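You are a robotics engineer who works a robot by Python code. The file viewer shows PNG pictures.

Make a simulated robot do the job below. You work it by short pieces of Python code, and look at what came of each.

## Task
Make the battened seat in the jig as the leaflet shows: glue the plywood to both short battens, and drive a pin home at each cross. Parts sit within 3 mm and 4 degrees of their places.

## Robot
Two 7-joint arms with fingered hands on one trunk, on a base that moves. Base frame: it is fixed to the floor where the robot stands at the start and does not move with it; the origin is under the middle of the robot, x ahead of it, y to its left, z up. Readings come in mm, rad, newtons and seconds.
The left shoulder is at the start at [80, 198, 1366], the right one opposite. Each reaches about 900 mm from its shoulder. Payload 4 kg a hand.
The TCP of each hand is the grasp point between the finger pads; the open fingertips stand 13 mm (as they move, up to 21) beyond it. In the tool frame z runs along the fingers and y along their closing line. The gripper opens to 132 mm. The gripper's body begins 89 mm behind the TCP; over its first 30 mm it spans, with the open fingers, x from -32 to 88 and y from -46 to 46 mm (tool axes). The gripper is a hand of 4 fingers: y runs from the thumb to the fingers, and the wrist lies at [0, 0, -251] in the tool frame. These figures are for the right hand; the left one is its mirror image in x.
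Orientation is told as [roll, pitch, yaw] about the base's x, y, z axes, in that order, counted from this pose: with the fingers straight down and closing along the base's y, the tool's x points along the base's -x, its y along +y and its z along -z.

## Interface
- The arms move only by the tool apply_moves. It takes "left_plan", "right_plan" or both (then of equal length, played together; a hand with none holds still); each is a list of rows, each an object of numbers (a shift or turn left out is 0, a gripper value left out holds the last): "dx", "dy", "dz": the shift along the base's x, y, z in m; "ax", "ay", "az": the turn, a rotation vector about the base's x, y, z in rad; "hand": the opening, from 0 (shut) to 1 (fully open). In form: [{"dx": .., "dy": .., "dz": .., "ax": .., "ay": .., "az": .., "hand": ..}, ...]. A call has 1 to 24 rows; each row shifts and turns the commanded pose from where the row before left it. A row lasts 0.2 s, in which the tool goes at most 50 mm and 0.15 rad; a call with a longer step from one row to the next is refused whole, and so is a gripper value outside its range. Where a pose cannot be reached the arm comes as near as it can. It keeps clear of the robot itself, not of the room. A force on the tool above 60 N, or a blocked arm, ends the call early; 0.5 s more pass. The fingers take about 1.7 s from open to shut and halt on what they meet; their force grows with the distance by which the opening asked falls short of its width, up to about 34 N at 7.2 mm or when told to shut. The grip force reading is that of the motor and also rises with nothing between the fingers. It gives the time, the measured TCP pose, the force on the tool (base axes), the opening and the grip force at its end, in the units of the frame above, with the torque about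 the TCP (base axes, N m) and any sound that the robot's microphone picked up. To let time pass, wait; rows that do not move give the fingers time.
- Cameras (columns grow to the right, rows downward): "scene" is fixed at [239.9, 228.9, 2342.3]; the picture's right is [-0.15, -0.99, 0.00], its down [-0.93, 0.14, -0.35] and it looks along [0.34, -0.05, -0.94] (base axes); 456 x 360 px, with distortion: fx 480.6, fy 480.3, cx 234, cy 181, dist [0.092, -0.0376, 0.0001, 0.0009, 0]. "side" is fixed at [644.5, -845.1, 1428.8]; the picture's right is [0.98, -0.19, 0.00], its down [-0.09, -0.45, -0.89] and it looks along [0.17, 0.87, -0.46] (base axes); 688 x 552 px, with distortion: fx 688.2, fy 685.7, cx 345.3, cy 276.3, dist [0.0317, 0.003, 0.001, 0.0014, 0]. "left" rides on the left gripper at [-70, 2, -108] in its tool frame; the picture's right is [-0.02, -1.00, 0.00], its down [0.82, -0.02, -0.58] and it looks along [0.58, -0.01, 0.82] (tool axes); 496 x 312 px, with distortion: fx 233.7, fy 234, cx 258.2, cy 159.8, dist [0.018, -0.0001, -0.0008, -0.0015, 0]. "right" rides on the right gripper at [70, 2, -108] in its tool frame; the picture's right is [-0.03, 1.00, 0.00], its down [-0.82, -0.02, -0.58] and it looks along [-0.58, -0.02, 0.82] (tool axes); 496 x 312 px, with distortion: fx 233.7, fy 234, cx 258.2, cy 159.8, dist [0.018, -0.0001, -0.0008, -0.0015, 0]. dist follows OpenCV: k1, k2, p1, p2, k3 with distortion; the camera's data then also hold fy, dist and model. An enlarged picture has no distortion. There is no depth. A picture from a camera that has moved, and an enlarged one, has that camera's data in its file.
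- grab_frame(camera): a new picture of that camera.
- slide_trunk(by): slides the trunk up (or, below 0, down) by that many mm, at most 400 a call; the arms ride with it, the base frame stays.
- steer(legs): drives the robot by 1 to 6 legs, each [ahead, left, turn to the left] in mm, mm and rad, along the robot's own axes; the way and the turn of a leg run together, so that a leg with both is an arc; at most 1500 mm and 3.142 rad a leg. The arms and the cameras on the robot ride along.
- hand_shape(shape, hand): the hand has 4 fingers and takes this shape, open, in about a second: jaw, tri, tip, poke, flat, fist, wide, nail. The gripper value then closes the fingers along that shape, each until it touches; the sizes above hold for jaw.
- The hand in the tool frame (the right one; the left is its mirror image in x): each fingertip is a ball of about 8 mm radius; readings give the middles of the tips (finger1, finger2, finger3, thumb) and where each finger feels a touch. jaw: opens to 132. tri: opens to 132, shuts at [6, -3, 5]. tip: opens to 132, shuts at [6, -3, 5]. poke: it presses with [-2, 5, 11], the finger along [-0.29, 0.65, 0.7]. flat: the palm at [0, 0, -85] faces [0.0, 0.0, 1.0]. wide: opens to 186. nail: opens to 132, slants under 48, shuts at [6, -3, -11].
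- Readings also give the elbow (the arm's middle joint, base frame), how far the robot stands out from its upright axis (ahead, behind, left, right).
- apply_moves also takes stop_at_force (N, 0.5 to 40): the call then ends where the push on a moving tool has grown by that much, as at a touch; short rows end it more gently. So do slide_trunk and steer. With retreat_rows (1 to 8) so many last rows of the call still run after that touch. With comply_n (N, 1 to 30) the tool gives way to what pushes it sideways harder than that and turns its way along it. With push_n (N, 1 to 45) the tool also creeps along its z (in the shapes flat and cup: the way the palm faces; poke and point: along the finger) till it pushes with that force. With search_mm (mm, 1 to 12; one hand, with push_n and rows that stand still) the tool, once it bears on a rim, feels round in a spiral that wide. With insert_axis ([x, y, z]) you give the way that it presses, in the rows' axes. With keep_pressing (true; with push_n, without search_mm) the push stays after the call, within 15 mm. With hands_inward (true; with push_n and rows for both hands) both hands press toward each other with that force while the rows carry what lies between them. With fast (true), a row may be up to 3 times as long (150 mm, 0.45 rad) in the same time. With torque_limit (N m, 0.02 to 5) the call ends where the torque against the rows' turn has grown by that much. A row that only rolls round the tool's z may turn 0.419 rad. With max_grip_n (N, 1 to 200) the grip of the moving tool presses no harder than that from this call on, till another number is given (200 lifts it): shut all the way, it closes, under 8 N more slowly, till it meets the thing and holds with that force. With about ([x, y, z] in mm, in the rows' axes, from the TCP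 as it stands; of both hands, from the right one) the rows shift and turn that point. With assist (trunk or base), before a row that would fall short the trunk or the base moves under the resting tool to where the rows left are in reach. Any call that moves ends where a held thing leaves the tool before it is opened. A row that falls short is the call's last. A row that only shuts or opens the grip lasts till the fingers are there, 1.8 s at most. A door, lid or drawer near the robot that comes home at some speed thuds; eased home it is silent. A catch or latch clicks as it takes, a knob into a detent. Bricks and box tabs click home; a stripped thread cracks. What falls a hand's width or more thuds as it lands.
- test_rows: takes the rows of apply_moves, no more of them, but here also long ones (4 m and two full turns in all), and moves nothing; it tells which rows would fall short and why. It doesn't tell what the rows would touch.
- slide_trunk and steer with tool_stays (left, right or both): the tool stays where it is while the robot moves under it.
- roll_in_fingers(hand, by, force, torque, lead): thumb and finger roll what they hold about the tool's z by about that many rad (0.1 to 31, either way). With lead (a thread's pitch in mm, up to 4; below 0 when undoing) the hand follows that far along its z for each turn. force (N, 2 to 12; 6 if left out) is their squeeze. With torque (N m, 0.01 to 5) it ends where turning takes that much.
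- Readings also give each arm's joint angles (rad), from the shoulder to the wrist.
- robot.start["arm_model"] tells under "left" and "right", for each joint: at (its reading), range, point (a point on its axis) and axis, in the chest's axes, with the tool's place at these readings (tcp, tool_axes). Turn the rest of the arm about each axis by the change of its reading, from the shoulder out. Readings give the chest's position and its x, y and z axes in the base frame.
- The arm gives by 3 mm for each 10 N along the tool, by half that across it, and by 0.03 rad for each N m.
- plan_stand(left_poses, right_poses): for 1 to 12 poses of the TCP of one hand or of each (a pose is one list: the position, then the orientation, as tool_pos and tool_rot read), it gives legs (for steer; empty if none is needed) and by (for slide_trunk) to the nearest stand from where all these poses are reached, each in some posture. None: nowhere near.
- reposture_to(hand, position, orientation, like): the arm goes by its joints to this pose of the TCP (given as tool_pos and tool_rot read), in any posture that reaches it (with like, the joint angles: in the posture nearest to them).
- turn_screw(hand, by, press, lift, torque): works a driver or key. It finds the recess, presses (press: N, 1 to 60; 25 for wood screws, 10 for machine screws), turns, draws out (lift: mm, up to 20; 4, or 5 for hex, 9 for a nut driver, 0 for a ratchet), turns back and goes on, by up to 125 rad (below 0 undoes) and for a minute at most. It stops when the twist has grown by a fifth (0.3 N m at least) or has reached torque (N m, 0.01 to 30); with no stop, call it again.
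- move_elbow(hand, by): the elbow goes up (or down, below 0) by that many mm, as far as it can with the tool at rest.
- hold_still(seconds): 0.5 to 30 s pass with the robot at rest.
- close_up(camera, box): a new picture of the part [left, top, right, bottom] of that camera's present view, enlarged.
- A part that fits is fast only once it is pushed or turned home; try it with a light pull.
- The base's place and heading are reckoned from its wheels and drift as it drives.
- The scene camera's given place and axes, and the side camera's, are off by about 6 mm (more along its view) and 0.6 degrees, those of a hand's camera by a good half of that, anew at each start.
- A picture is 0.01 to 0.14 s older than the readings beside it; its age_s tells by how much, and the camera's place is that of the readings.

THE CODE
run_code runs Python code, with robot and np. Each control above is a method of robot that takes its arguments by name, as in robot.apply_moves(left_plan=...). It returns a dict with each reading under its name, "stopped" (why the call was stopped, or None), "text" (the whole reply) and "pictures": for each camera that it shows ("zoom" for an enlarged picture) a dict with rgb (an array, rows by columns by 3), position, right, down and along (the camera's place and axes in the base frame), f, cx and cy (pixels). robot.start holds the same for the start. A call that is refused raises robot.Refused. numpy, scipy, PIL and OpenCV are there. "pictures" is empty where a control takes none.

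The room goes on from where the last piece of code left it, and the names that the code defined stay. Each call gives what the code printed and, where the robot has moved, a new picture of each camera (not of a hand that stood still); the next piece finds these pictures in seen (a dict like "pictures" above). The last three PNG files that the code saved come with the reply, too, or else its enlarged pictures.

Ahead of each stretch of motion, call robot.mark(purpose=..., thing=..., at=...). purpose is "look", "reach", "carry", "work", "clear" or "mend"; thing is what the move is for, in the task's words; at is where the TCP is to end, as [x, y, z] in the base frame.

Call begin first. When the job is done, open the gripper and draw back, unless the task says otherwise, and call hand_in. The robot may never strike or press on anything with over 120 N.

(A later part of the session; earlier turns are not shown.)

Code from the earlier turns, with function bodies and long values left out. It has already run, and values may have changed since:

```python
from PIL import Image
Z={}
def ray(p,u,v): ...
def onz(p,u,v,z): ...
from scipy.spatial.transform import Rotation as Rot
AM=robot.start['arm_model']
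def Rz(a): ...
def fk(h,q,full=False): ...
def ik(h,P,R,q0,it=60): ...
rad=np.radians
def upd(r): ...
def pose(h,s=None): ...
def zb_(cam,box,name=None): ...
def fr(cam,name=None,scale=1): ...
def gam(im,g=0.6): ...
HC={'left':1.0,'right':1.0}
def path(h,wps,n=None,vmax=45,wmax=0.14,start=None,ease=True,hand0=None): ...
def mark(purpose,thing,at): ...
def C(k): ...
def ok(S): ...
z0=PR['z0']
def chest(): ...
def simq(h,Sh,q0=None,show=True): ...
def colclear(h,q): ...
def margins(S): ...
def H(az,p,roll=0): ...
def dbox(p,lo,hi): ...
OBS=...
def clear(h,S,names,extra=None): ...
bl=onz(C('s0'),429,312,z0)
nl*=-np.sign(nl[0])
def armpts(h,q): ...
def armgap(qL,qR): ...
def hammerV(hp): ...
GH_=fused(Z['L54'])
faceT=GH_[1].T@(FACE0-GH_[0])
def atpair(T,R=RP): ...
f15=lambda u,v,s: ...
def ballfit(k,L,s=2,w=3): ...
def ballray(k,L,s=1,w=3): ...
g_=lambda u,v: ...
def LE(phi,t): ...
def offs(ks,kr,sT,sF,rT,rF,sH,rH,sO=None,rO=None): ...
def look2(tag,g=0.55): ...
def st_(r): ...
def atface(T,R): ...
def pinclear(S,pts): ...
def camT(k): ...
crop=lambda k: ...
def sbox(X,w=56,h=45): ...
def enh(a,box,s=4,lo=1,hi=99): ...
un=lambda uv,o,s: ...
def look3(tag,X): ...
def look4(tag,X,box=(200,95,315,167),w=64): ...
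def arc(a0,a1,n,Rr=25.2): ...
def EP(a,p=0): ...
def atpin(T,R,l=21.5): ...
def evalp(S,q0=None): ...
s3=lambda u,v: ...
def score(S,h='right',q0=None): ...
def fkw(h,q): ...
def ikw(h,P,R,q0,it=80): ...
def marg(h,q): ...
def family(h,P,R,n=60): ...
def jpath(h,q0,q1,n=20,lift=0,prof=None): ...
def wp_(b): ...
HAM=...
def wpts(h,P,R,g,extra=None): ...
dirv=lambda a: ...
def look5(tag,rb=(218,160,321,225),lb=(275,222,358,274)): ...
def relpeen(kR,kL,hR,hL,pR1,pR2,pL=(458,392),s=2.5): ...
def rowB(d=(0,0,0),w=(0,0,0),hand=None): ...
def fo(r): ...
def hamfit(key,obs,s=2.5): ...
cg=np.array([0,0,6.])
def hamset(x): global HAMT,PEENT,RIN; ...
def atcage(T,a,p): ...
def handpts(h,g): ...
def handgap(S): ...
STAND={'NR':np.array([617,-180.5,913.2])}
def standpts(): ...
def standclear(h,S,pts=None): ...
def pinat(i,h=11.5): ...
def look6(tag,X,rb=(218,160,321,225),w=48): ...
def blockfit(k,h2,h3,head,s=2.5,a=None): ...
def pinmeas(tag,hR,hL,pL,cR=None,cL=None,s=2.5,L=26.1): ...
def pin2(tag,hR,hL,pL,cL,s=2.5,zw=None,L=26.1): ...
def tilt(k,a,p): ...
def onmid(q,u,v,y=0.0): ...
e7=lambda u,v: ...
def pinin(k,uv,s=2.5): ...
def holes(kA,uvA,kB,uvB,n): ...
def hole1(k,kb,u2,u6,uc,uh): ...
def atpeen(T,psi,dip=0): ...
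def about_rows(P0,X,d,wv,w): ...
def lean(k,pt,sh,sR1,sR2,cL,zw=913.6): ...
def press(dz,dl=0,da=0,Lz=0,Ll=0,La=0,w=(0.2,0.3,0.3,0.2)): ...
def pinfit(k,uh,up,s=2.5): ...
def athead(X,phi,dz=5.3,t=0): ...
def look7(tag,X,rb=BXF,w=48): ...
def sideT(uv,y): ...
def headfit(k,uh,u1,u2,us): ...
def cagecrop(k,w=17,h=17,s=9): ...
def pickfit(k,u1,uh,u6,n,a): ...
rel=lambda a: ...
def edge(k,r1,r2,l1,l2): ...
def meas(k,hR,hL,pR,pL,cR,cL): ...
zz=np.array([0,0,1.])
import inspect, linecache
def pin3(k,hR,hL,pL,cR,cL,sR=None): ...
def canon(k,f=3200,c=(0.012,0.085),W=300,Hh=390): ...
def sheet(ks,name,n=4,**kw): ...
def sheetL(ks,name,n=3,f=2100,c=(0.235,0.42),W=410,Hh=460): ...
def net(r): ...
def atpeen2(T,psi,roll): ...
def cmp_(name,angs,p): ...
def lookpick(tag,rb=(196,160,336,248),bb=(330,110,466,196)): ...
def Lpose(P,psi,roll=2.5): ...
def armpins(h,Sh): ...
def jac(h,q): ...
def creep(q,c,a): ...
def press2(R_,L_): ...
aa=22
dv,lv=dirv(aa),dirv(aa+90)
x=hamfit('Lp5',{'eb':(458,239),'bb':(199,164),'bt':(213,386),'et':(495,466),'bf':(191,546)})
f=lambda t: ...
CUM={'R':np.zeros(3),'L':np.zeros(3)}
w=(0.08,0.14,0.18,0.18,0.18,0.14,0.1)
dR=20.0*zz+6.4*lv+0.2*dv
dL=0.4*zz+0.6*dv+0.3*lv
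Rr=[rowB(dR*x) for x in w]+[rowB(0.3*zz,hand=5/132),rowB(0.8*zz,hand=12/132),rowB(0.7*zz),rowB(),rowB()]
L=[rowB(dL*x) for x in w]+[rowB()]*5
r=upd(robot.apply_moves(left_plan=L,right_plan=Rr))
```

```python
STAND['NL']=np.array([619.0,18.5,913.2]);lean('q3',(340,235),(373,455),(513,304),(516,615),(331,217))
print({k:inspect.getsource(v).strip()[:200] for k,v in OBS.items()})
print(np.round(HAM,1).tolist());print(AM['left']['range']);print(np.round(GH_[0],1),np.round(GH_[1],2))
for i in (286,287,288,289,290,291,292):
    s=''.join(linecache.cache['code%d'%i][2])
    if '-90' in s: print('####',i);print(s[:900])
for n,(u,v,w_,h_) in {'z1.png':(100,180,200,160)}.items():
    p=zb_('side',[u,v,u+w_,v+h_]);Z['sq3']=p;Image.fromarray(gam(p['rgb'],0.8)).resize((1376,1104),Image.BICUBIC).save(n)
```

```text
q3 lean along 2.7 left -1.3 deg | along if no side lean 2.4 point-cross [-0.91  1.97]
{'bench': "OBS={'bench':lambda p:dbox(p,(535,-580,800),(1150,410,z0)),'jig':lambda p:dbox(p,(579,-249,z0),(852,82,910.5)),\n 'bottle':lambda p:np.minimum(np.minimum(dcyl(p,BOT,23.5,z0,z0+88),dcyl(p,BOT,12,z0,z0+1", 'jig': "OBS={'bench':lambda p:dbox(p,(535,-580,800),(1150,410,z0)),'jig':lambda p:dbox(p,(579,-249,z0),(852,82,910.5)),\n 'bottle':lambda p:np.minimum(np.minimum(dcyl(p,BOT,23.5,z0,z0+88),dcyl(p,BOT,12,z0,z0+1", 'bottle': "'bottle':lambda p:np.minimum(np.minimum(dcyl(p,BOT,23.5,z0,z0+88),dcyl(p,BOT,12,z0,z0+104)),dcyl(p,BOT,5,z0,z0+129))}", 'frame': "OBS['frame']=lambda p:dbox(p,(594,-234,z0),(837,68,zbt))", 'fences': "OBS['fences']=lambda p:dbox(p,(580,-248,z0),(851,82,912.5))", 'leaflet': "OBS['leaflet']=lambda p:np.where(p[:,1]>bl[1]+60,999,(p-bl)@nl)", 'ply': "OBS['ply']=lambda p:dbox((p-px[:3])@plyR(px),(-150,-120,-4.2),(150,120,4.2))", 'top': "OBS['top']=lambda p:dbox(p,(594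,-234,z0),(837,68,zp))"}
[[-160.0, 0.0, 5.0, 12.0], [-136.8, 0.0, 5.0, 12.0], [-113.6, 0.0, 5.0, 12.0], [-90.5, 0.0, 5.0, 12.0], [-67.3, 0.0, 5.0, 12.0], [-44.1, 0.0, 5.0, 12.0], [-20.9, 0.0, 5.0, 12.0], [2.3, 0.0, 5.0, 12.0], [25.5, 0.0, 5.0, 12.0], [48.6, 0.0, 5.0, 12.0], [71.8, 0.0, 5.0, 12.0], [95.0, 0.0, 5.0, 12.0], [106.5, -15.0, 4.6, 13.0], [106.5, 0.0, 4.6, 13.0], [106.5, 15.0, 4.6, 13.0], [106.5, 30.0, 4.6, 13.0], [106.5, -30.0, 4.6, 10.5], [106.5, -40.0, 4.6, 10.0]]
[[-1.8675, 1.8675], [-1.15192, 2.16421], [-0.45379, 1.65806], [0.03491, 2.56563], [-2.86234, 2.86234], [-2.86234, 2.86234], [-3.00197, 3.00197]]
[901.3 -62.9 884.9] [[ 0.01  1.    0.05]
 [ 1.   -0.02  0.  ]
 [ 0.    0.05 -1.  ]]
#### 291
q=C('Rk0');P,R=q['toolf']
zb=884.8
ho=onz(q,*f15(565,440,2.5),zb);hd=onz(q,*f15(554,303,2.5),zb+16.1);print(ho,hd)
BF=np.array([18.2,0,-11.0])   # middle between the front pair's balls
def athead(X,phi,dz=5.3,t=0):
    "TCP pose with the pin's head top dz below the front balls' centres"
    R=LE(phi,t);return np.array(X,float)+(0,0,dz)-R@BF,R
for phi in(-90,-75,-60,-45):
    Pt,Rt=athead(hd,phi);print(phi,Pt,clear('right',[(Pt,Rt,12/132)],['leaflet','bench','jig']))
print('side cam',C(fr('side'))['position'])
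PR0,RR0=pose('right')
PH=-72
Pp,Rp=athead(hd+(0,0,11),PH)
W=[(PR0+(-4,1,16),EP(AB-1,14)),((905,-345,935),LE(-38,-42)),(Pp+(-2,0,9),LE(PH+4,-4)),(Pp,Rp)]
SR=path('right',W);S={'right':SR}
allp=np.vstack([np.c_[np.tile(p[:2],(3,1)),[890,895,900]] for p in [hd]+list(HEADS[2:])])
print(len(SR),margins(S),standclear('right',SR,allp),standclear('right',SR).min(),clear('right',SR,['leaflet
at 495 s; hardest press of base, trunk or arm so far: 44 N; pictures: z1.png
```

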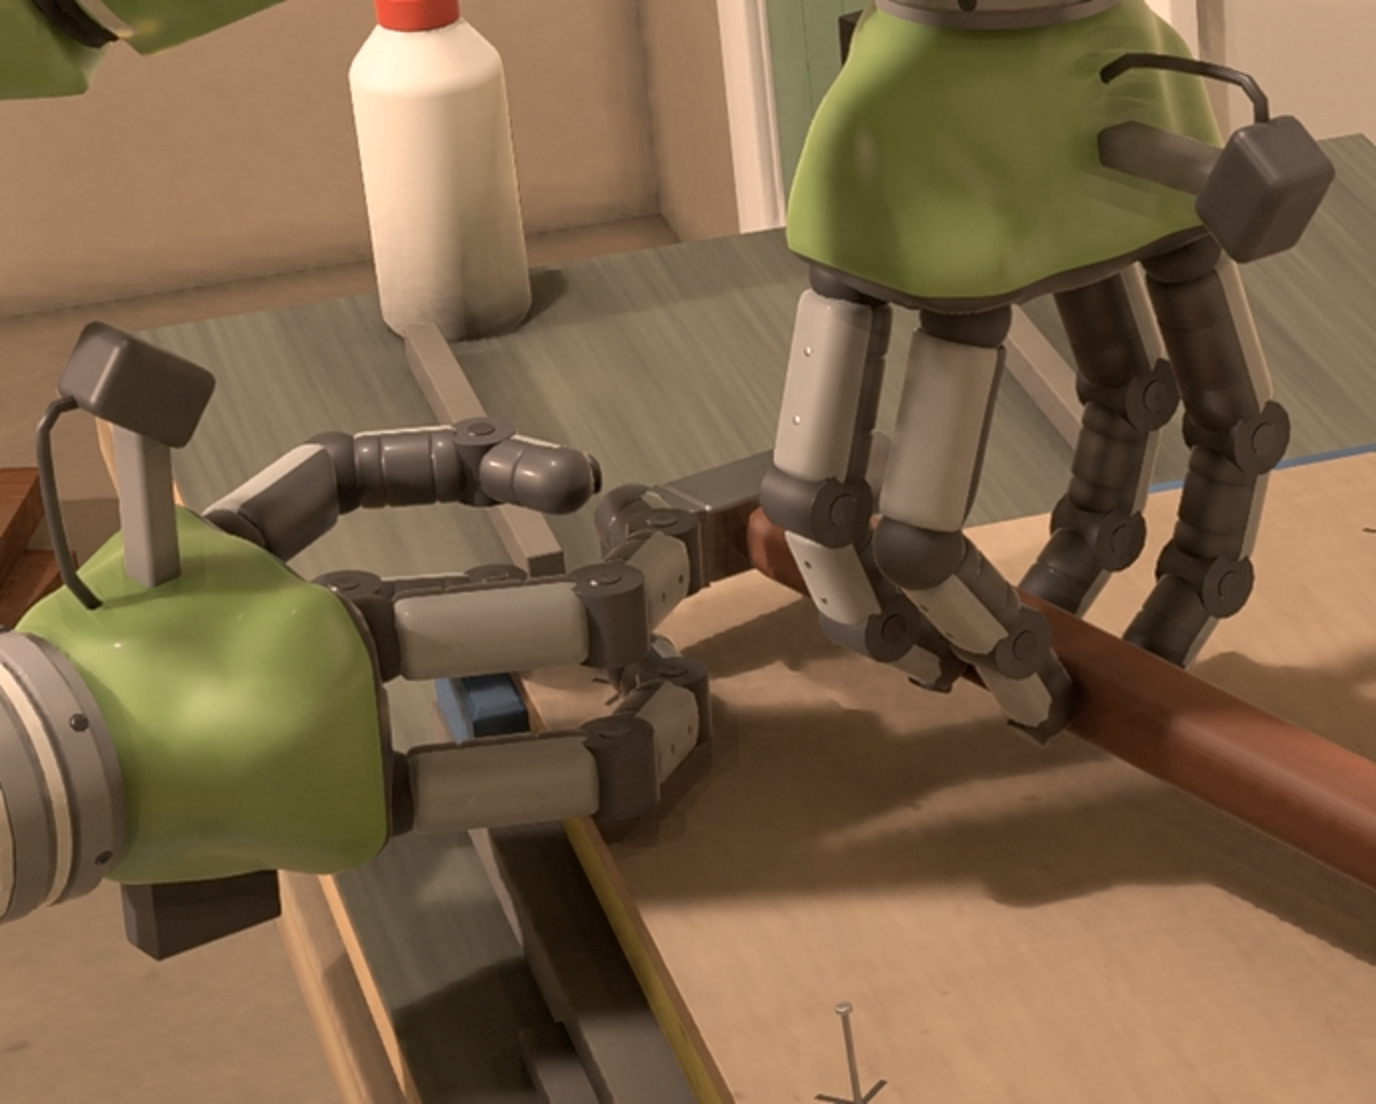

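```python
qs=C(fr('side'))
for nm,uv in (('b1far',(161,228)),('b1near',(179,260)),('b2far',(241,215)),('b2near',(263,245))): print(nm,np.round(onz(qs,*uv,880)))
print('bl',bl,'nl',nl)
for k in ('Ro4','Ro5','Rp3','Lo4'): pass
p=zb_('side',[400,130,560,330]);Z['slf']=p;print(p['rgb'].shape);Image.fromarray(gam(p['rgb'],0.9)).resize((p['rgb'].shape[1]*2,p['rgb'].shape[0]*2),Image.BICUBIC).save('z1.png')
p=zb_('right',[0,70,240,220]);Z['Rbr']=p;Image.fromarray(gam(p['rgb'],0.9)).resize((1240,780),Image.BICUBIC).save('z2.png')
print([k for k in Z if k[0]=='L' and Z[k]['f']<300][-25:])
```

```text
b1far [631. 334. 880.]
b1near [629. 170. 880.]
b2far [797. 331. 880.]
b2near [788. 167. 880.]
bl [ 950.17 -170.89  869.28] nl [-0.87  0.02  0.5 ]
(548, 688, 3)
['L1', 'L6', 'L8', 'L12', 'L22', 'L28', 'L37', 'L39', 'L40', 'L46', 'L47', 'L48', 'L51']
at 495 s; hardest press of base, trunk or arm so far: 44 N; pictures: z1.png, z2.png
```

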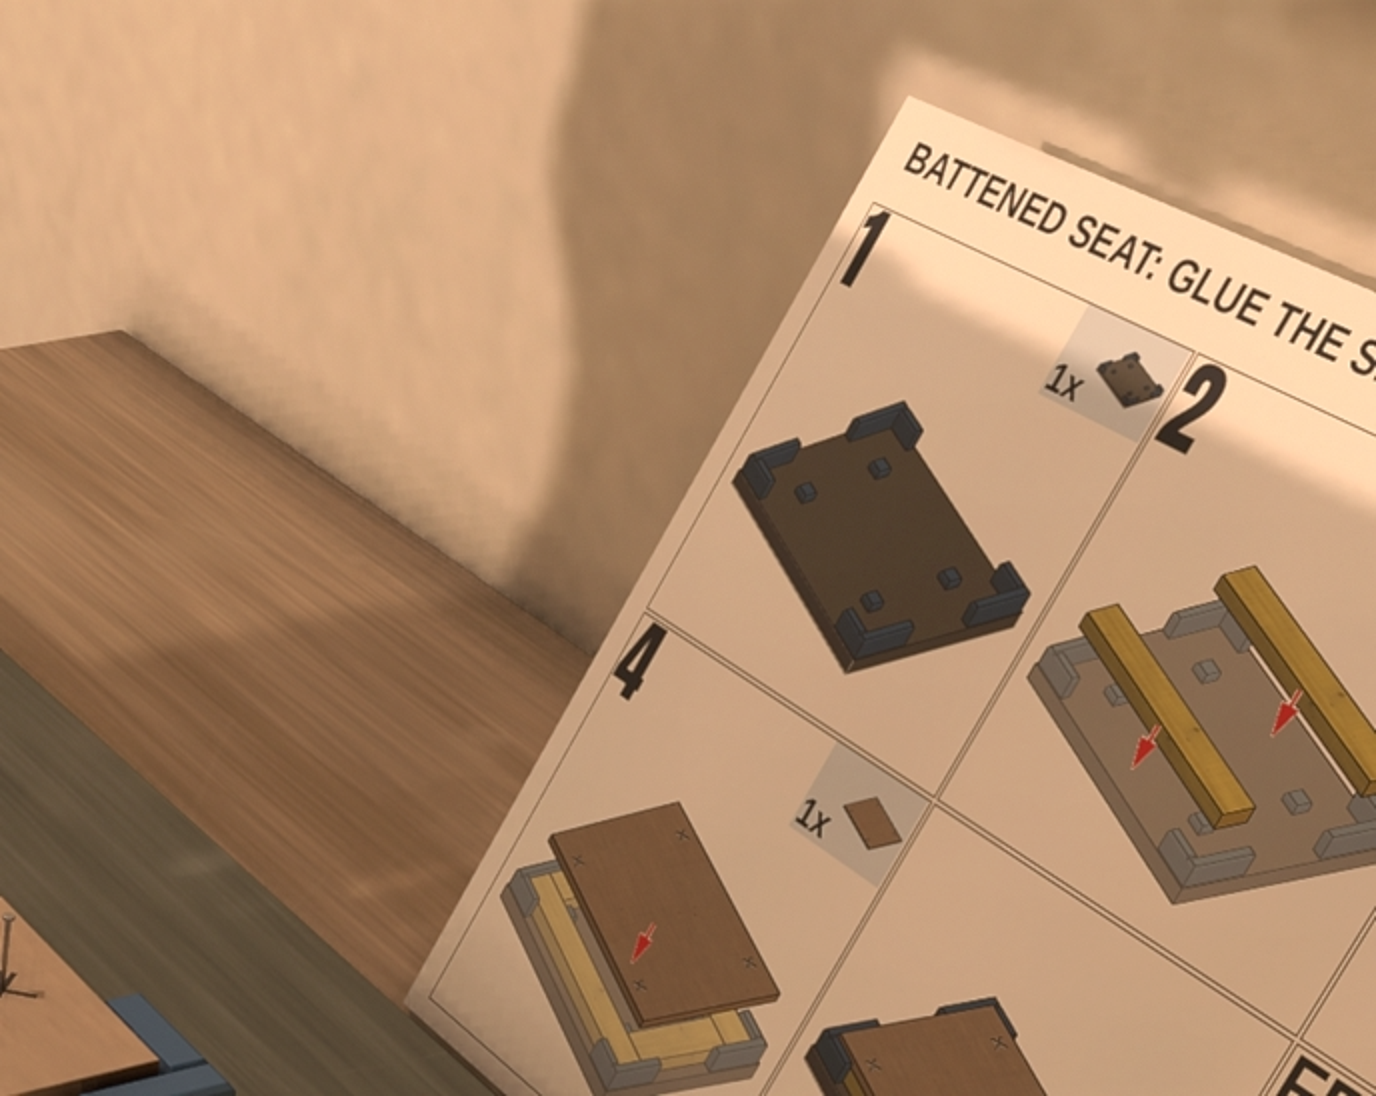

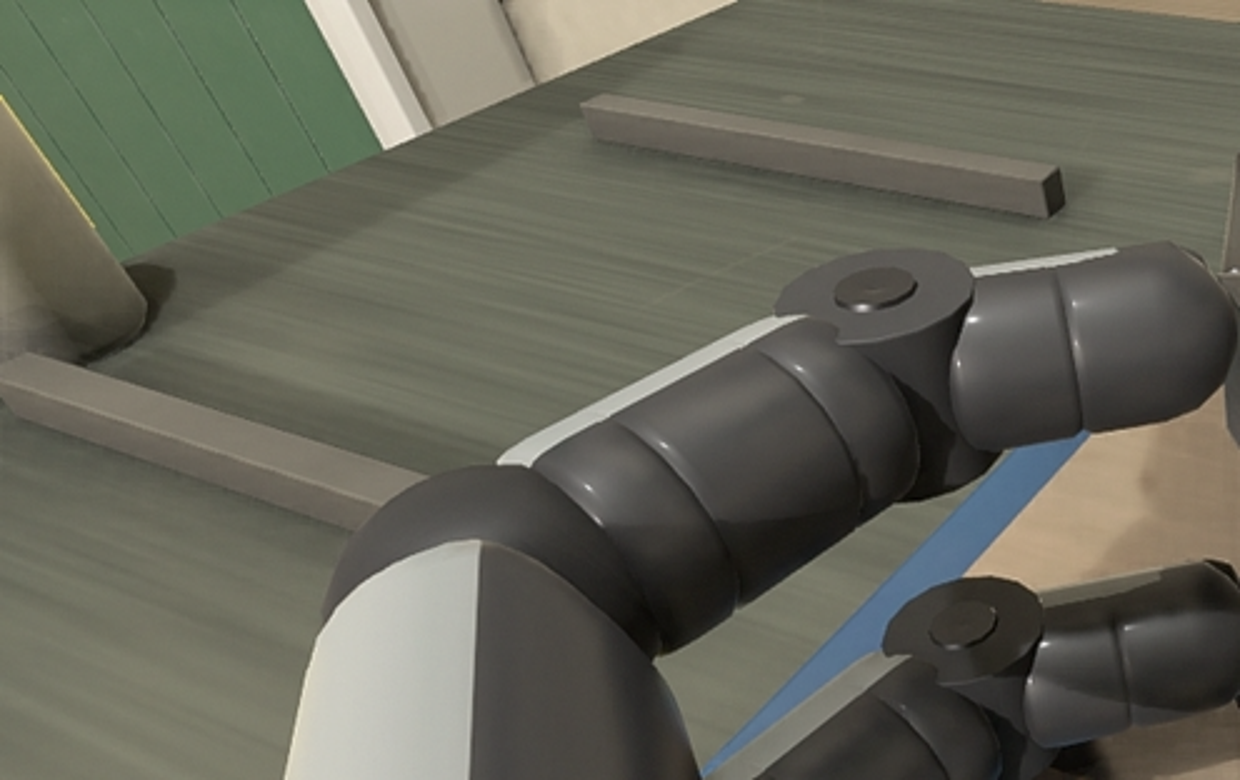

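```python
o,d=ray(C('slf'),*f15(908,96,2));tl=o+d*((bl-o)@nl)/(d@nl);o,d=ray(C('slf'),*f15(404,1003,2));b0=o+d*((bl-o)@nl)/(d@nl);print('leaflet left edge',np.round(b0,1),np.round(tl,1))
e_up=(tl-b0)/np.linalg.norm(tl-b0);e_r=np.cross(e_up,nl);e_r*=-np.sign(e_r[1]);Lh=np.linalg.norm(tl-b0)
OBS['leaf']=lambda p:dbox(np.c_[(p[:,:3]-b0)@e_up,(p[:,:3]-b0)@e_r,(p[:,:3]-b0)@nl],(0,0,-4),(Lh,412,0))
OBS['bear']=lambda p:np.minimum(dbox(p,(623,163,z0),(637,337,882)),dbox(p,(785,161,z0),(802,335,882)))
OBS['base']=lambda p:dbox(p,(572,-258,z0),(858,92,888))
FACE=cg+x[3:]+RIN@(faceT-cg);print('face',np.round(FACE,1))
def hpose(T,a,p=0,r_=0):
    "hand pose with the hammer's face centre at T; the head's axis is upright for p=r_=0"
    R=H(a,p,-90+r_)@RIN.T;return np.array(T,float)-R@FACE,R
HB=HAMT[HAMT[:,0]<90]
def evalp(name,a,p,q0,d=12):
    T=STAND[name]+(0,0,1.2);P,R=hpose(T,a,p);P=P-(0,0,d)
    q,e=ikw('left',P,R,q0)
    c=clear('left',[(P,R,19/132)],['top','fences','base','bench','bear','bottle','leaf'],HB);ap=armpts('left',q)
    cb=(OBS['bottle'](ap[:,:3])-ap[:,3]).min();cj=(OBS['fences'](ap[:,:3])-ap[:,3]).min()
    print(name,a,p,np.round(P),'q',np.round(q,2).tolist(),'e %.3f'%e,'col',round(colclear('left',q)),{k:int(v[0]) for k,v in c.items()},'arm-bottle',round(cb),'arm-jig',round(cj));return q
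S0=path('left',[(np.array([720,-50,1010]),None,None),(np.array([800,80,1080]),Rz(rad(35))@pose('left')[1],None),(np.array([760,160,1080]),hpose((0,0,0),-45)[1],None)]);qh=simq('left',S0)[-1]
for a in(-30,-45,-60): q_=evalp('NL',a,1,qh)
for a in(-35,-45,-55,-65): q_=evalp('FL',a,2,qh)
for a,p in((-72,5),(-76,5),(-80,5),(-80,3),(-83,5)): q_=evalp('FR',a,p,q_)
q_=qh
for a in(0,15,28,40): q_=evalp('NR',a,1,q_)
```

```text
leaflet left edge [ 948.8 -169.   866.8] [1093.9 -171.6 1121.5]
face [105.5  42.7   1.8]
left end [0.95, -0.65, 1.61, 0.44, 2.27, -2.07, 2.13] min [-0.29, -0.65, 1.38, 0.4, 1.04, -2.86, 1.69] max [0.95, -0.14, 1.66, 1.15, 2.27, -2.07, 2.18] err 0.005
NL -30 1 [665. 115. 942.] q [1.21, -0.99, 1.45, 0.51, 2.19, -2.04, 1.69] e 0.000 col 19 {'top': 17, 'fences': 9, 'base': 13, 'bench': 10, 'bear': 2, 'bottle': 103, 'leaf': 377} arm-bottle 146 arm-jig 34
NL -45 1 [689.  99. 942.] q [1.05, -0.72, 1.36, 0.39, 2.22, -2.17, 1.81] e 0.000 col 9 {'top': 9, 'fences': -1, 'base': 9, 'bench': 10, 'bear': 9, 'bottle': 96, 'leaf': 363} arm-bottle 100 arm-jig 40
NL -60 1 [707.  79. 942.] q [0.9, -0.45, 1.23, 0.27, 2.28, -2.34, 1.93] e 0.000 col 27 {'top': -3, 'fences': -11, 'base': 2, 'bench': 10, 'bear': 10, 'bottle': 32, 'leaf': 329} arm-bottle 33 arm-jig 36
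FL -35 2 [870. 107. 942.] q [0.61, -0.32, 1.11, 0.32, 2.15, -1.42, 1.51] e 0.000 col 61 {'top': 17, 'fences': 4, 'base': 10, 'bench': 11, 'bear': 12, 'bottle': 50, 'leaf': 242} arm-bottle 49 arm-jig 35
FL -45 2 [885.  96. 942.] q [0.6, -0.06, 0.94, 0.2, 2.15, -1.61, 1.58] e 0.000 col 104 {'top': 18, 'fences': 3, 'base': 7, 'bench': 11, 'bear': 12, 'bottle': 37, 'leaf': 236} arm-bottle 35 arm-jig 38
FL -55 2 [898.  83. 942.] q [0.57, 0.26, 0.67, 0.09, 2.16, -1.79, 1.61] e 0.000 col 157 {'top': 18, 'fences': 7, 'base': 4, 'bench': 11, 'bear': 18, 'bottle': 51, 'leaf': 230} arm-bottle 48 arm-jig 36
FL -65 2 [908.  68. 942.] q [0.54, 0.73, 0.06, 0.16, 2.16, -1.95, 1.62] e 0.001 col 227 {'top': 19, 'fences': 12, 'base': 2, 'bench': 11, 'bear': 10, 'bottle': 84, 'leaf': 225} arm-bottle 67 arm-jig 31
FR -72 5 [ 912. -147.  943.] q [0.1, 0.28, 0.71, 0.05, 2.1, -1.55, 1.52] e 0.000 col 149 {'top': -4, 'fences': -7, 'base': 6, 'bench': 14, 'bear': 55, 'bottle': 251, 'leaf': 31} arm-bottle 229 arm-jig -13
FR -76 5 [ 914. -154.  943.] q [0.1, 0.44, 0.54, 0.04, 2.1, -1.62, 1.52] e 0.000 col 173 {'top': -4, 'fences': -7, 'base': 10, 'bench': 14, 'bear': 60, 'bottle': 263, 'leaf': 19} arm-bottle 236 arm-jig -13
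FR -80 5 [ 916. -161.  943.] q [0.09, 0.64, 0.27, 0.08, 2.11, -1.69, 1.53] e 0.000 col 201 {'top': -1, 'fences': -6, 'base': 15, 'bench': 14, 'bear': 69, 'bottle': 276, 'leaf': 7} arm-bottle 245 arm-jig -13
FR -80 3 [ 916. -159.  942.] q [0.09, 0.72, 0.11, 0.14, 2.15, -1.72, 1.52] e 0.001 col 212 {'top': -8, 'fences': -15, 'base': 9, 'bench': 12, 'bear': 62, 'bottle': 274, 'leaf': 8} arm-bottle 242 arm-jig -21
FR -83 5 [ 917. -166.  943.] q [0.08, 0.89, -0.21, 0.33, 2.1, -1.74, 1.57] e 0.002 col 231 {'top': 5, 'fences': -2, 'base': 19, 'bench': 14, 'bear': 78, 'bottle': 286, 'leaf': -1} arm-bottle 251 arm-jig -9
NR 0 1 [609. -74. 942.] q [0.38, -1.15, 1.66, 0.03, 2.86, -1.43, 0.76] e 0.520 col -29 {'top': -11, 'fences': -14, 'base': 0, 'bench': 10, 'bear': 87, 'bottle': 248, 'leaf': 330} arm-bottle 265 arm-jig -62
NR 15 1 [582. -80. 942.] q [0.5, -1.15, 1.66, 0.03, 2.86, -1.43, 0.76] e 0.739 col -28 {'top': 3, 'fences': -5, 'base': 9, 'bench': 11, 'bear': 122, 'bottle': 275, 'leaf': 338} arm-bottle 238 arm-jig -62
NR 28 1 [560. -90. 942.] q [0.62, -1.15, 1.66, 0.03, 2.86, -1.43, 0.75] e 0.933 col -26 {'top': 14, 'fences': 5, 'base': 17, 'bench': 12, 'bear': 175, 'bottle': 319, 'leaf': 345} arm-bottle 213 arm-jig -42
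NR 40 1 [ 543. -104.  942.] q [0.74, -1.15, 1.66, 0.03, 2.86, -1.43, 0.75] e 1.114 col -31 {'top': 17, 'fences': 15, 'base': 25, 'bench': 16, 'bear': 228, 'bottle': 369, 'leaf': 351} arm-bottle 190 arm-jig -17
at 495 s; hardest press of base, trunk or arm so far: 44 N; pictures: none, as the robot has not moved
```

```python
print({k:np.round(v,2).tolist() if k in('point','axis','at','tcp') else None for k,v in AM['left'].items()})
print([l for l in r['text'].split('\n') if 'trunk' in l or 'stands out' in l or 'chest' in l or 'robot x' in l])
for a in (20,30,45):
    P,R=hpose(STAND['NR']+(0,0,1.2),a,1)
    F=family('left',P,R,80);print(a,len(F))
    for q in F[::max(1,len(F)//8)]: print('   ',np.round(q,2).tolist(),round(colclear('left',q)))
```

```text
{'at': [0.61, -0.69, 1.52, 1.14, 1.07, -2.61, 2.03], 'range': None, 'point': [[78.2, 196.5, 100.4], [78.3, 196.6, 0.4], [-8.7, 135.8, -129.7], [113.4, 221.1, -215.2], [198.6, 280.6, -209.1], [354.5, 389.4, -126.0], [354.6, 389.6, -196.0]], 'axis': [[-0.0, -0.0, 1.0], [0.57, -0.82, 0.0], [0.57, -0.82, 0.0], [0.57, -0.82, 0.0], [-0.75, -0.52, -0.4], [-0.39, -0.78, 0.5], [-0.0, -0.0, 1.0]], 'slides': None, 'tcp': [355.0, 390.1, -377.4], 'tool_axes': None}
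['trunk travel left (down, up): [-775.0, 65.0]', 'robot x, y, heading: [318.3, -79.9, 0.242]', 'stands out: [469.0, 275.0, 294.0, 334.0]', 'chest position: [319.5, -81.9, 1362.6]', 'chest axes: [[0.9706, 0.2409, -0.001], [-0.2409, 0.9706, -0.0003], [0.0009, 0.0005, 1.0]]', 'hardest press of base, trunk or arm so far: 44 N']
20 43
    [-1.7, -0.86, 1.2, 0.81, -0.06, -2.83, 0.21] 183
    [-1.7, -0.94, 1.52, 0.42, -0.11, -2.7, 0.25] 191
    [-1.7, -0.83, 1.09, 0.92, -0.05, -2.86, 0.2] 180
    [-1.7, -0.83, 1.09, 0.92, -0.05, -2.86, 0.2] 179
    [-1.7, -0.82, 1.09, 0.92, -0.05, -2.86, 0.19] 179
    [1.44, -1.1, -0.42, 1.94, 2.55, -1.63, 0.88] 58
    [-1.7, -0.84, 1.12, 0.89, 0.51, 2.85, 0.76] 181
    [-1.7, -0.83, 1.09, 0.92, 0.49, 2.86, 0.74] 180
    [-1.7, -0.82, 1.09, 0.93, 0.49, 2.86, 0.74] 179
30 10
    [1.48, -1.11, -0.45, 1.84, 2.73, -1.68, 0.75] 66
    [1.48, -1.15, -0.38, 1.81, 2.73, -1.68, 0.75] 66
    [1.48, -1.13, -0.43, 1.83, 2.73, -1.68, 0.75] 66
    [1.48, -1.11, -0.45, 1.84, 2.73, -1.68, 0.75] 66
    [1.48, -1.11, -0.45, 1.84, 2.73, -1.68, 0.75] 66
    [1.48, -1.14, -0.4, 1.81, -1.43, 1.68, 2.88] 66
    [1.48, -1.11, -0.45, 1.84, -1.43, 1.68, 2.88] 66
    [1.48, -1.15, -0.39, 1.81, -1.43, 1.68, 2.88] 66
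    [1.48, -1.14, -0.41, 1.82, -1.43, 1.68, 2.88] 66
    [1.48, -1.14, -0.41, 1.82, -1.43, 1.68, 2.88] 66
45 2
    [1.56, -1.12, -0.45, 1.63, -1.31, 1.85, 2.62] 83
    [1.56, -1.12, -0.45, 1.63, -1.31, 1.85, 2.62] 83
at 495 s; hardest press of base, trunk or arm so far: 44 N; pictures: none, as the robot has not moved
```

```python
def evalq(name,a,p,q0,sh,d=12,up=0):
    "sh: shift of the chest in the bench frame"
    T=STAND[name]+(0,0,1.2+up);P,R=hpose(T,a,p);P=P-(0,0,d);Cp_,Cr_=chest()
    q,e=ik('left',Cr_.T@(P-sh-Cp_),Cr_.T@R,q0,120)
    c=clear('left',[(P,R,19/132)],['top','fences','base','bench','bear','bottle','leaf'],HB);ap=armpts('left',q);ap[:,:3]+=sh
    cb=(OBS['bottle'](ap[:,:3])-ap[:,3]).min();cj=(OBS['fences'](ap[:,:3])-ap[:,3]).min()
    print(name,a,p,sh,np.round(P),'q',np.round(q,2).tolist(),'e %.3f'%e,'col',round(colclear('left',q)),{k:int(v[0]) for k,v in c.items()},'arm-bottle',round(cb),'arm-jig',round(cj));return q
qn=np.array([-1.0,-0.5,1.2,0.6,0.0,-2.0,0.2])
for sh in ((-120,0,0),(-170,0,0),(-220,0,0),(-170,-80,0)):
    sh=np.array(sh,float)
    for a in (25,35): evalq('NR',a,1,qn,sh)
    for a in (-30,-38): evalq('NL',a,1,qh,sh)
```

```text
NR 25 1 [-120.    0.    0.] [565. -87. 942.] q [-1.21, -0.72, 1.26, 0.56, -0.81, -2.08, -0.37] e 0.000 col 126 {'top': 11, 'fences': 2, 'base': 15, 'bench': 12, 'bear': 162, 'bottle': 307, 'leaf': 344} arm-bottle 452 arm-jig 59
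NR 35 1 [-120.    0.    0.] [549. -98. 942.] q [-1.23, -0.51, 1.22, 0.38, -0.52, -2.37, -0.16] e 0.000 col 113 {'top': 17, 'fences': 10, 'base': 22, 'bench': 14, 'bear': 206, 'bottle': 347, 'leaf': 349} arm-bottle 465 arm-jig 65
NL -30 1 [-120.    0.    0.] [665. 115. 942.] q [0.77, -0.71, 1.32, 0.47, 2.17, -1.52, 1.53] e 0.000 col -1 {'top': 17, 'fences': 9, 'base': 13, 'bench': 10, 'bear': 2, 'bottle': 103, 'leaf': 377} arm-bottle 146 arm-jig 35
NL -38 1 [-120.    0.    0.] [678. 107. 942.] q [0.75, -0.54, 1.25, 0.38, 2.17, -1.66, 1.61] e 0.001 col 23 {'top': 15, 'fences': 4, 'base': 11, 'bench': 10, 'bear': 6, 'bottle': 95, 'leaf': 372} arm-bottle 125 arm-jig 39
NR 25 1 [-170.    0.    0.] [565. -87. 942.] q [-1.04, -0.62, 1.22, 0.52, -0.99, -1.87, -0.5] e 0.000 col 109 {'top': 11, 'fences': 2, 'base': 15, 'bench': 12, 'bear': 162, 'bottle': 307, 'leaf': 344} arm-bottle 458 arm-jig 59
NR 35 1 [-170.    0.    0.] [549. -98. 942.] q [-1.09, -0.41, 1.13, 0.4, -0.73, -2.16, -0.34] e 0.000 col 105 {'top': 17, 'fences': 10, 'base': 22, 'bench': 14, 'bear': 206, 'bottle': 347, 'leaf': 349} arm-bottle 484 arm-jig 65
NL -30 1 [-170.    0.    0.] [665. 115. 942.] q [0.66, -0.53, 1.23, 0.41, 2.18, -1.39, 1.48] e 0.000 col 27 {'top': 17, 'fences': 9, 'base': 13, 'bench': 10, 'bear': 2, 'bottle': 103, 'leaf': 377} arm-bottle 146 arm-jig 35
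NL -38 1 [-170.    0.    0.] [678. 107. 942.] q [0.65, -0.35, 1.13, 0.32, 2.16, -1.54, 1.56] e 0.000 col 56 {'top': 15, 'fences': 4, 'base': 11, 'bench': 10, 'bear': 6, 'bottle': 95, 'leaf': 372} arm-bottle 125 arm-jig 39
NR 25 1 [-220.    0.    0.] [565. -87. 942.] q [-0.9, -0.48, 1.14, 0.49, -1.13, -1.7, -0.59] e 0.000 col 103 {'top': 11, 'fences': 2, 'base': 15, 'bench': 12, 'bear': 162, 'bottle': 307, 'leaf': 344} arm-bottle 458 arm-jig 59
NR 35 1 [-220.    0.    0.] [549. -98. 942.] q [-0.97, -0.27, 1.05, 0.35, -0.88, -1.99, -0.44] e 0.000 col 109 {'top': 17, 'fences': 10, 'base': 22, 'bench': 14, 'bear': 206, 'bottle': 347, 'leaf': 349} arm-bottle 484 arm-jig 65
NL -30 1 [-220.    0.    0.] [665. 115. 942.] q [0.57, -0.33, 1.11, 0.34, 2.18, -1.29, 1.44] e 0.001 col 60 {'top': 17, 'fences': 9, 'base': 13, 'bench': 10, 'bear': 2, 'bottle': 103, 'leaf': 377} arm-bottle 146 arm-jig 35
NL -38 1 [-220.    0.    0.] [678. 107. 942.] q [0.58, -0.13, 0.98, 0.24, 2.17, -1.45, 1.51] e 0.000 col 93 {'top': 15, 'fences': 4, 'base': 11, 'bench': 10, 'bear': 6, 'bottle': 95, 'leaf': 372} arm-bottle 125 arm-jig 39
NR 25 1 [-170.  -80.    0.] [565. -87. 942.] q [-0.86, -0.89, 1.27, 0.71, -1.18, -1.65, -0.56] e 0.000 col 105 {'top': 11, 'fences': 2, 'base': 15, 'bench': 12, 'bear': 162, 'bottle': 307, 'leaf': 344} arm-bottle 458 arm-jig 59
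NR 35 1 [-170.  -80.    0.] [549. -98. 942.] q [-0.95, -0.72, 1.25, 0.58, -0.9, -1.97, -0.44] e 0.000 col 107 {'top': 17, 'fences': 10, 'base': 22, 'bench': 14, 'bear': 206, 'bottle': 347, 'leaf': 349} arm-bottle 484 arm-jig 65
NL -30 1 [-170.  -80.    0.] [665. 115. 942.] q [0.83, -0.26, 1.08, 0.28, 2.16, -1.59, 1.58] e 0.000 col 61 {'top': 17, 'fences': 9, 'base': 13, 'bench': 10, 'bear': 2, 'bottle': 103, 'leaf': 377} arm-bottle 146 arm-jig 35
NL -38 1 [-170.  -80.    0.] [678. 107. 942.] q [0.81, -0.05, 0.94, 0.18, 2.17, -1.73, 1.63] e 0.000 col 98 {'top': 15, 'fences': 4, 'base': 11, 'bench': 10, 'bear': 6, 'bottle': 95, 'leaf': 372} arm-bottle 125 arm-jig 39
at 495 s; hardest press of base, trunk or arm so far: 44 N; pictures: none, as the robot has not moved
```

```python
BK=200;hd_=chest()[1][:,0]*BK;hd_[2]=0;print(hd_)
ANR=28
Pn,Rn=hpose(STAND['NR']+(0,0,23.2+45),ANR,1);Pn_=Pn+hd_
PR0,RR0=pose('right');PL0,RL0=pose('left')
dv,lv=dirv(22),dirv(112)
Rx=lambda a:Rot.from_rotvec([rad(a),0,0]).as_matrix()
def turn(y,t): return Rz(rad(-y))@RL0@Rx(t)
for t in (90,-90): print(t,np.degrees(Rot.from_matrix(turn(174,t)@Rn.T).magnitude()))
out=[(PL0+dv*a_+(0,0,z_),RL0,0.0) for a_,z_ in((0,0),(0,2.2),(2,5),(8,10),(17,20))]
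back=[(PR0-dv*a_+(0,0,z_),Rot.from_rotvec(lv*rad(p_)).as_matrix()@RR0,12/132) for a_,z_,p_ in((0,0,0),(2,0.8,0),(7,2.5,0.2),(15,7,0.8),(24,17,2.5))]
WR=[((598,-15,990),EP(18,9)),((615,-130,1025),EP(4,12)),((668,-290,1070),EP(-12,14)),((700,-410,1090),EP(-17,15))]
SR=back+path('right',WR,start=back[-1][:2],hand0=12/132)[1:]
for tl_ in (-1,):
  for W_ in ([(725,-55,1010,8,0),(775,-45,1065,60,0),(795,-50,1085,115,20),(780,-72,1070,155,58)],[(725,-55,1010,8,0),(775,-45,1065,50,5),(800,-45,1085,100,35),(790,-65,1070,145,70)]):
    sg=1 if Rot.from_matrix(turn(174,90)@Rn.T).magnitude()<1 else -1
    SL=out+path('left',[(w_[:3],turn(w_[3],sg*w_[4])) for w_ in W_]+[(Pn_,Rn)],start=out[-1][:2],hand0=0)[1:]
    Q=simq('left',SL);print(len(SL),[round(colclear('left',q)) for q in Q[::2]],'maxstep',np.round(np.abs(np.diff(Q,axis=0)).max(0),2))
    print(np.round(Q[::4],2))
Q=simq('right',SR);print(len(SR),[round(colclear('right',q)) for q in Q],standclear('right',SR),armpins('right',SR))
```

```text
[200.01   0.15   0.  ]
90 4.604087137728326
-90 177.99952435581048
left end [-0.98, -0.43, 0.7, 1.29, -0.99, -1.85, -0.96] min [-0.98, -0.61, 0.7, 0.23, -0.99, -2.86, -1.13] max [-0.2, 0.03, 1.66, 1.37, 1.33, -1.85, 1.71] err 0.018
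33 [59, 58, 52, 46, 44, 49, 56, 71, 83, 87, 83, 81, 90, 104, 109, 104, 104] maxstep [0.06 0.07 0.15 0.2  0.2  0.15 0.19]
[[-0.29 -0.61  1.38  1.15  1.04 -2.51  1.69]
 [-0.26 -0.57  1.44  1.07  1.09 -2.58  1.71]
 [-0.21 -0.39  1.62  0.8   1.33 -2.86  1.47]
 [-0.2  -0.22  1.66  0.58  1.31 -2.86  0.89]
 [-0.3   0.    1.66  0.28  1.11 -2.86  0.39]
 [-0.42  0.01  1.62  0.31  0.87 -2.86 -0.1 ]
 [-0.66 -0.15  1.18  1.04  0.29 -2.73 -0.62]
 [-0.87 -0.34  0.9   1.36 -0.48 -2.16 -1.13]
 [-0.98 -0.43  0.7   1.29 -0.99 -1.85 -0.96]]
left end [-0.98, -0.63, 1.17, 0.89, -0.99, -1.85, -0.82] min [-0.98, -0.63, 1.17, 0.03, -0.99, -2.86, -0.88] max [-0.21, 0.27, 1.66, 1.15, 1.33, -1.85, 1.71] err 0.082
32 [59, 58, 52, 46, 46, 62, 87, 104, 112, 114, 106, 92, 94, 112, 103, 105] maxstep [0.05 0.12 0.08 0.19 0.2  0.15 0.19]
[[-0.29 -0.61  1.38  1.15  1.04 -2.51  1.69]
 [-0.26 -0.57  1.44  1.07  1.09 -2.58  1.71]
 [-0.21 -0.34  1.66  0.68  1.33 -2.86  1.47]
 [-0.24  0.02  1.66  0.22  1.24 -2.86  0.94]
 [-0.37  0.23  1.53  0.03  0.94 -2.86  0.49]
 [-0.53  0.23  1.45  0.03  0.59 -2.86  0.09]
 [-0.73 -0.08  1.24  0.62 -0.05 -2.62 -0.5 ]
 [-0.89 -0.47  1.23  0.85 -0.71 -2.06 -0.88]]
right end [-0.16, -1.15, 0.63, 2.29, 2.16, 0.75, -0.96] min [-1.61, -1.15, 0.53, 1.28, 1.18, 0.75, -0.96] max [-0.16, -0.41, 0.81, 2.29, 2.16, 1.86, -0.2] err 0.001
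17 [120, 121, 123, 127, 134, 141, 152, 162, 170, 174, 172, 163, 146, 119, 83, 62, 47] [  4   5   9  15  25  35  59  78  67  71  83  98 117 144 176 201 214] [48, 50, 55, 64, 76, 88, 111, 120, 108, 103, 106, 116, 133, 158, 187, 210, 221]
at 495 s; hardest press of base, trunk or arm so far: 44 N; pictures: none, as the robot has not moved
```

```python
def fkw(h,q):
    Cp_,Cr_=chest();P,R=fk(h,q)[:2];return Cp_+Cr_@P,Cr_@R
q0=simq('left',out,show=False)[-1];q1,e=ikw('left',Pn_,Rn,np.array([-0.98,-0.6,1.2,0.8,-1,-1.85,-0.8]));print(np.round(q0,2),np.round(q1,2),e)
for s in np.linspace(0,1,7):
    q=q0+(q1-q0)*s;q[5]+=0.35*np.sin(np.pi*s);P,R=fkw('left',q);w_=wpts('left',P,R,0,HAMT)
    print(round(s,2),np.round(P),'z',np.round(R[:,2],2),'x',np.round(R[:,0],2),'low',round((w_[:,2]-w_[:,3]).min()))
def jpath(h,q0,q1,Ps,bump,end):
    W=[];n=len(Ps)+1
    for i,P_ in enumerate(Ps):
        s=(i+1)/n;q=q0+(q1-q0)*s+np.array(bump)*np.sin(np.pi*s);W.append((np.array(P_,float),fkw(h,q)[1]))
    return W+[end]
W=jpath('left',q0,q1,[(760,-60,1015),(805,-58,1055),(825,-62,1075),(820,-70,1075),(795,-80,1055)],[0,0,0,0,0,0.35,0],(Pn_,Rn))
SL=out+path('left',W,start=out[-1][:2],hand0=0)[1:];Q=simq('left',SL)
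print(len(SL),[round(colclear('left',q)) for q in Q[::2]],'maxstep',np.round(np.abs(np.diff(Q,axis=0)).max(0),2));print(standclear('left',SL),clear('left',SL,['top','leaf','bottle'],HAMT))
```

```text
[-0.26 -0.57  1.44  1.07  1.09 -2.58  1.71] [-0.98 -0.64  1.21  0.83 -0.99 -1.85 -0.78] 0.0006622410200652172
0.0 [711. -60. 971.] z [-0.02 -0.04 -1.  ] x [-0.38  0.92 -0.03] low 953
0.17 [721. -77. 937.] z [ 0.07  0.06 -1.  ] x [-0.12  0.99  0.05] low 906
0.33 [738. -81. 912.] z [ 0.22  0.2  -0.95] x [0.22 0.94 0.25] low 850
0.5 [754. -74. 904.] z [ 0.4   0.35 -0.85] x [0.55 0.65 0.53] low 799
0.67 [765. -65. 919.] z [ 0.57  0.49 -0.65] x [0.72 0.08 0.69] low 791
0.83 [769. -66. 958.] z [ 0.74  0.57 -0.36] x [ 0.67 -0.54  0.52] low 863
1.0 [ 758.  -89. 1015.] z [ 0.85  0.52 -0.  ] x [ 0.52 -0.85  0.03] low 952
left end [-0.98, -0.23, 0.29, 1.59, -0.98, -1.85, -1.04] min [-0.98, -0.61, 0.29, 1.02, -0.98, -2.77, -1.04] max [-0.26, 0.06, 1.45, 1.71, 1.09, -1.85, 1.71] err 0.0
31 [59, 58, 52, 52, 58, 68, 78, 85, 89, 91, 92, 97, 106, 115, 114, 112] maxstep [0.04 0.08 0.11 0.1  0.13 0.08 0.17]
[ -2   0   3  10  23  40  52  60  64  68  70  69  69  71  76  84  96 108 117 110  99  86  76  71  71  73  78  83  62  47  40] {'top': array([20, 22, 25, 30, 40, 48, 60, 71, 77, 80, 81, 76, 71, 65, 58, 49, 43, 38, 35, 34, 35, 36, 38, 42, 48, 56, 65, 67, 57, 51, 47]), 'leaf': array([199, 200, 200, 197, 194, 195, 198, 203, 206, 209, 211, 213, 213, 213, 213, 206, 196, 187, 179, 173, 168, 165, 163, 163, 164, 164, 163, 163,
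       163, 164, 164]), 'bottle': array([289, 289, 289, 287, 285, 288, 297, 303, 309, 319, 331, 345, 362, 380, 396, 411, 427, 428, 425, 406, 387, 368, 350, 334, 319, 308, 299, 293,
       289, 289, 289])}
at 495 s; hardest press of base, trunk or arm so far: 44 N; pictures: none, as the robot has not moved
```

```python
WR=[((600,-18,988),EP(18,9)),((625,-135,1005),EP(4,10)),((705,-290,1020),EP(-12,11)),((800,-425,1025),EP(-19,12))]
SR=back+path('right',WR,start=back[-1][:2],hand0=12/132)[1:]
n=max(len(SL),len(SR));S={'left':SL+[SL[-1]]*(n-len(SL)),'right':SR+[SR[-1]]*(n-len(SR))}
QL,QR=simq('left',S['left'],show=False),simq('right',S['right'],show=False)
hg=handgap(S);ag=[round(armgap(a,b)) for a,b in zip(QL,QR)];print(n,len(SR),hg,ag,'\n',standclear('right',SR),armpins('right',SR),[round(colclear('right',q)) for q in QR[:len(SR)]]);print(margins(S),ok(S))
```

```text
31 18 [  2   2   5  15  31  51  73  92 102 113 106  80  68  75 110 161 177 167 150 133 112  91  69  50  34  18   8   6  13  22  28] [80, 81, 81, 77, 68, 55, 49, 60, 74, 87, 99, 104, 107, 120, 138, 146, 148, 142, 132, 120, 104, 89, 69, 50, 34, 18, 7, 5, 12, 22, 28] 
 [  4   5   9  15  25  34  55  65  48  44  52  59  77 106 133 153 160 165] [48, 50, 55, 64, 76, 87, 108, 108, 88, 73, 65, 68, 81, 105, 130, 152, 162, 167] [120, 121, 123, 127, 134, 141, 152, 160, 165, 165, 158, 142, 120, 95, 75, 59, 33, 23]
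left end [-0.98, -0.23, 0.29, 1.59, -0.98, -1.85, -1.04] min [-0.98, -0.61, 0.29, 1.02, -0.98, -2.77, -1.04] max [-0.26, 0.06, 1.45, 1.71, 1.09, -1.85, 1.71] err 0.0
  column clearance 52
right end [-0.05, -0.93, 0.87, 1.7, 2.07, 0.54, -0.75] min [-1.6, -1.01, 0.53, 1.28, 1.18, 0.54, -0.75] max [-0.05, -0.41, 0.87, 1.89, 2.07, 1.75, -0.2] err 0.001
  column clearance 23
MARGIN right
False True
at 495 s; hardest press of base, trunk or arm so far: 44 N; pictures: scene, side
```

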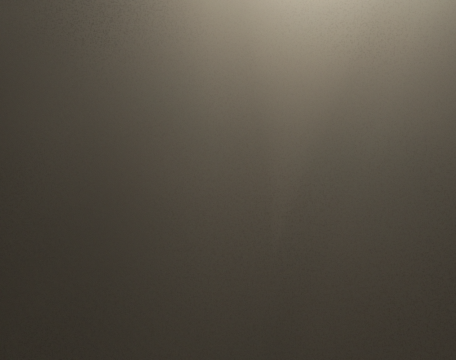

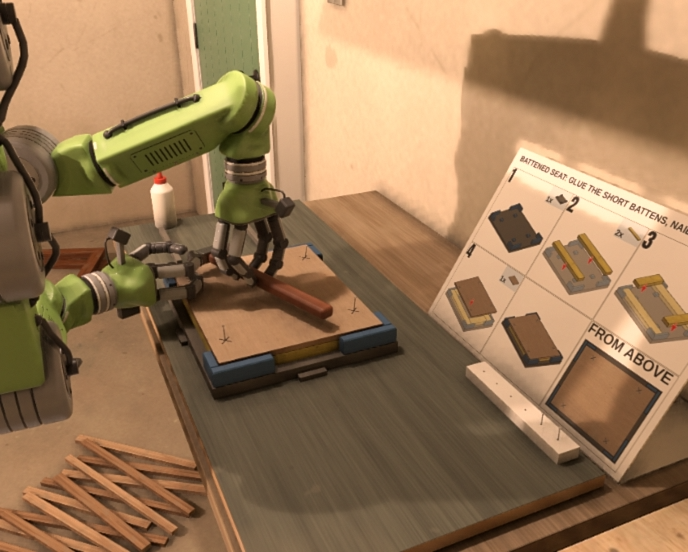

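```python
for end,a_ in (((775,-615,1005),-42),((800,-600,1005),-36)):
    WR=[((600,-18,988),EP(18,9)),((628,-135,1000),EP(4,10)),((720,-300,1005),EP(-14,10)),((785,-470,1005),EP(-28,10)),(end,EP(a_,10))]
    SR=back+path('right',WR,start=back[-1][:2],hand0=12/132)[1:]
    n=max(len(SL),len(SR));S={'left':SL+[SL[-1]]*(n-len(SL)),'right':SR+[SR[-1]]*(n-len(SR))}
    QL,QR=simq('left',S['left'],show=False),simq('right',S['right'],show=False)
    hg=handgap(S);ag=[round(armgap(a,b)) for a,b in zip(QL,QR)];print(n,len(SR),hg,ag,'\n',standclear('right',SR).tolist(),[round(colclear('right',q)) for q in QR[:len(SR)]]);print(margins(S),ok(S))
```

```text
31 22 [  2   2   5  15  31  51  74  92 102 112  97  67  58  67 106 161 185 195 192 194 190 179 162 147 136 123 115 112 115 121 125] [80, 81, 81, 77, 68, 55, 50, 62, 76, 91, 101, 103, 106, 116, 133, 145, 157, 169, 181, 189, 185, 174, 154, 137, 122, 107, 94, 86, 83, 84, 86] 
 [4, 5, 9, 15, 25, 34, 54, 62, 43, 38, 46, 48, 66, 90, 118, 126, 139, 160, 183, 207, 226, 236] [120, 121, 123, 127, 134, 141, 152, 159, 163, 162, 152, 135, 115, 96, 80, 73, 37, 8, -15, -5, 1, 2]
left end [-0.98, -0.23, 0.29, 1.59, -0.98, -1.85, -1.04] min [-0.98, -0.61, 0.29, 1.02, -0.98, -2.77, -1.04] max [-0.26, 0.06, 1.45, 1.71, 1.09, -1.85, 1.71] err 0.0
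  column clearance 52
right end [0.4, -0.75, 0.84, 1.51, 2.02, 0.45, -0.65] min [-1.6, -0.94, 0.53, 1.28, 1.18, 0.45, -0.65] max [0.4, -0.41, 0.84, 1.81, 2.02, 1.73, -0.2] err 0.001
  column clearance -15
MARGIN right
False True
31 22 [  2   2   5  15  31  51  74  92 102 112 100  70  58  63 100 153 186 192 190 193 191 181 165 151 140 128 120 118 122 128 132] [80, 81, 81, 77, 68, 55, 49, 61, 75, 89, 99, 101, 104, 112, 128, 143, 152, 163, 178, 188, 185, 173, 154, 138, 123, 106, 93, 86, 83, 86, 88] 
 [4, 5, 9, 15, 25, 34, 54, 64, 44, 37, 45, 47, 62, 85, 112, 127, 137, 155, 180, 208, 229, 240] [120, 121, 123, 127, 134, 140, 151, 159, 163, 162, 153, 138, 118, 99, 83, 75, 46, 15, -13, -5, -1, 0]
left end [-0.98, -0.23, 0.29, 1.59, -0.98, -1.85, -1.04] min [-0.98, -0.61, 0.29, 1.02, -0.98, -2.77, -1.04] max [-0.26, 0.06, 1.45, 1.71, 1.09, -1.85, 1.71] err 0.0
  column clearance 52
right end [0.41, -0.77, 0.93, 1.41, 2.19, 0.33, -0.77] min [-1.6, -0.94, 0.53, 1.28, 1.18, 0.33, -0.77] max [0.41, -0.41, 0.93, 1.81, 2.19, 1.73, -0.2] err 0.001
  column clearance -13
MARGIN right
False True
at 495 s; hardest press of base, trunk or arm so far: 44 N; pictures: scene, side
```

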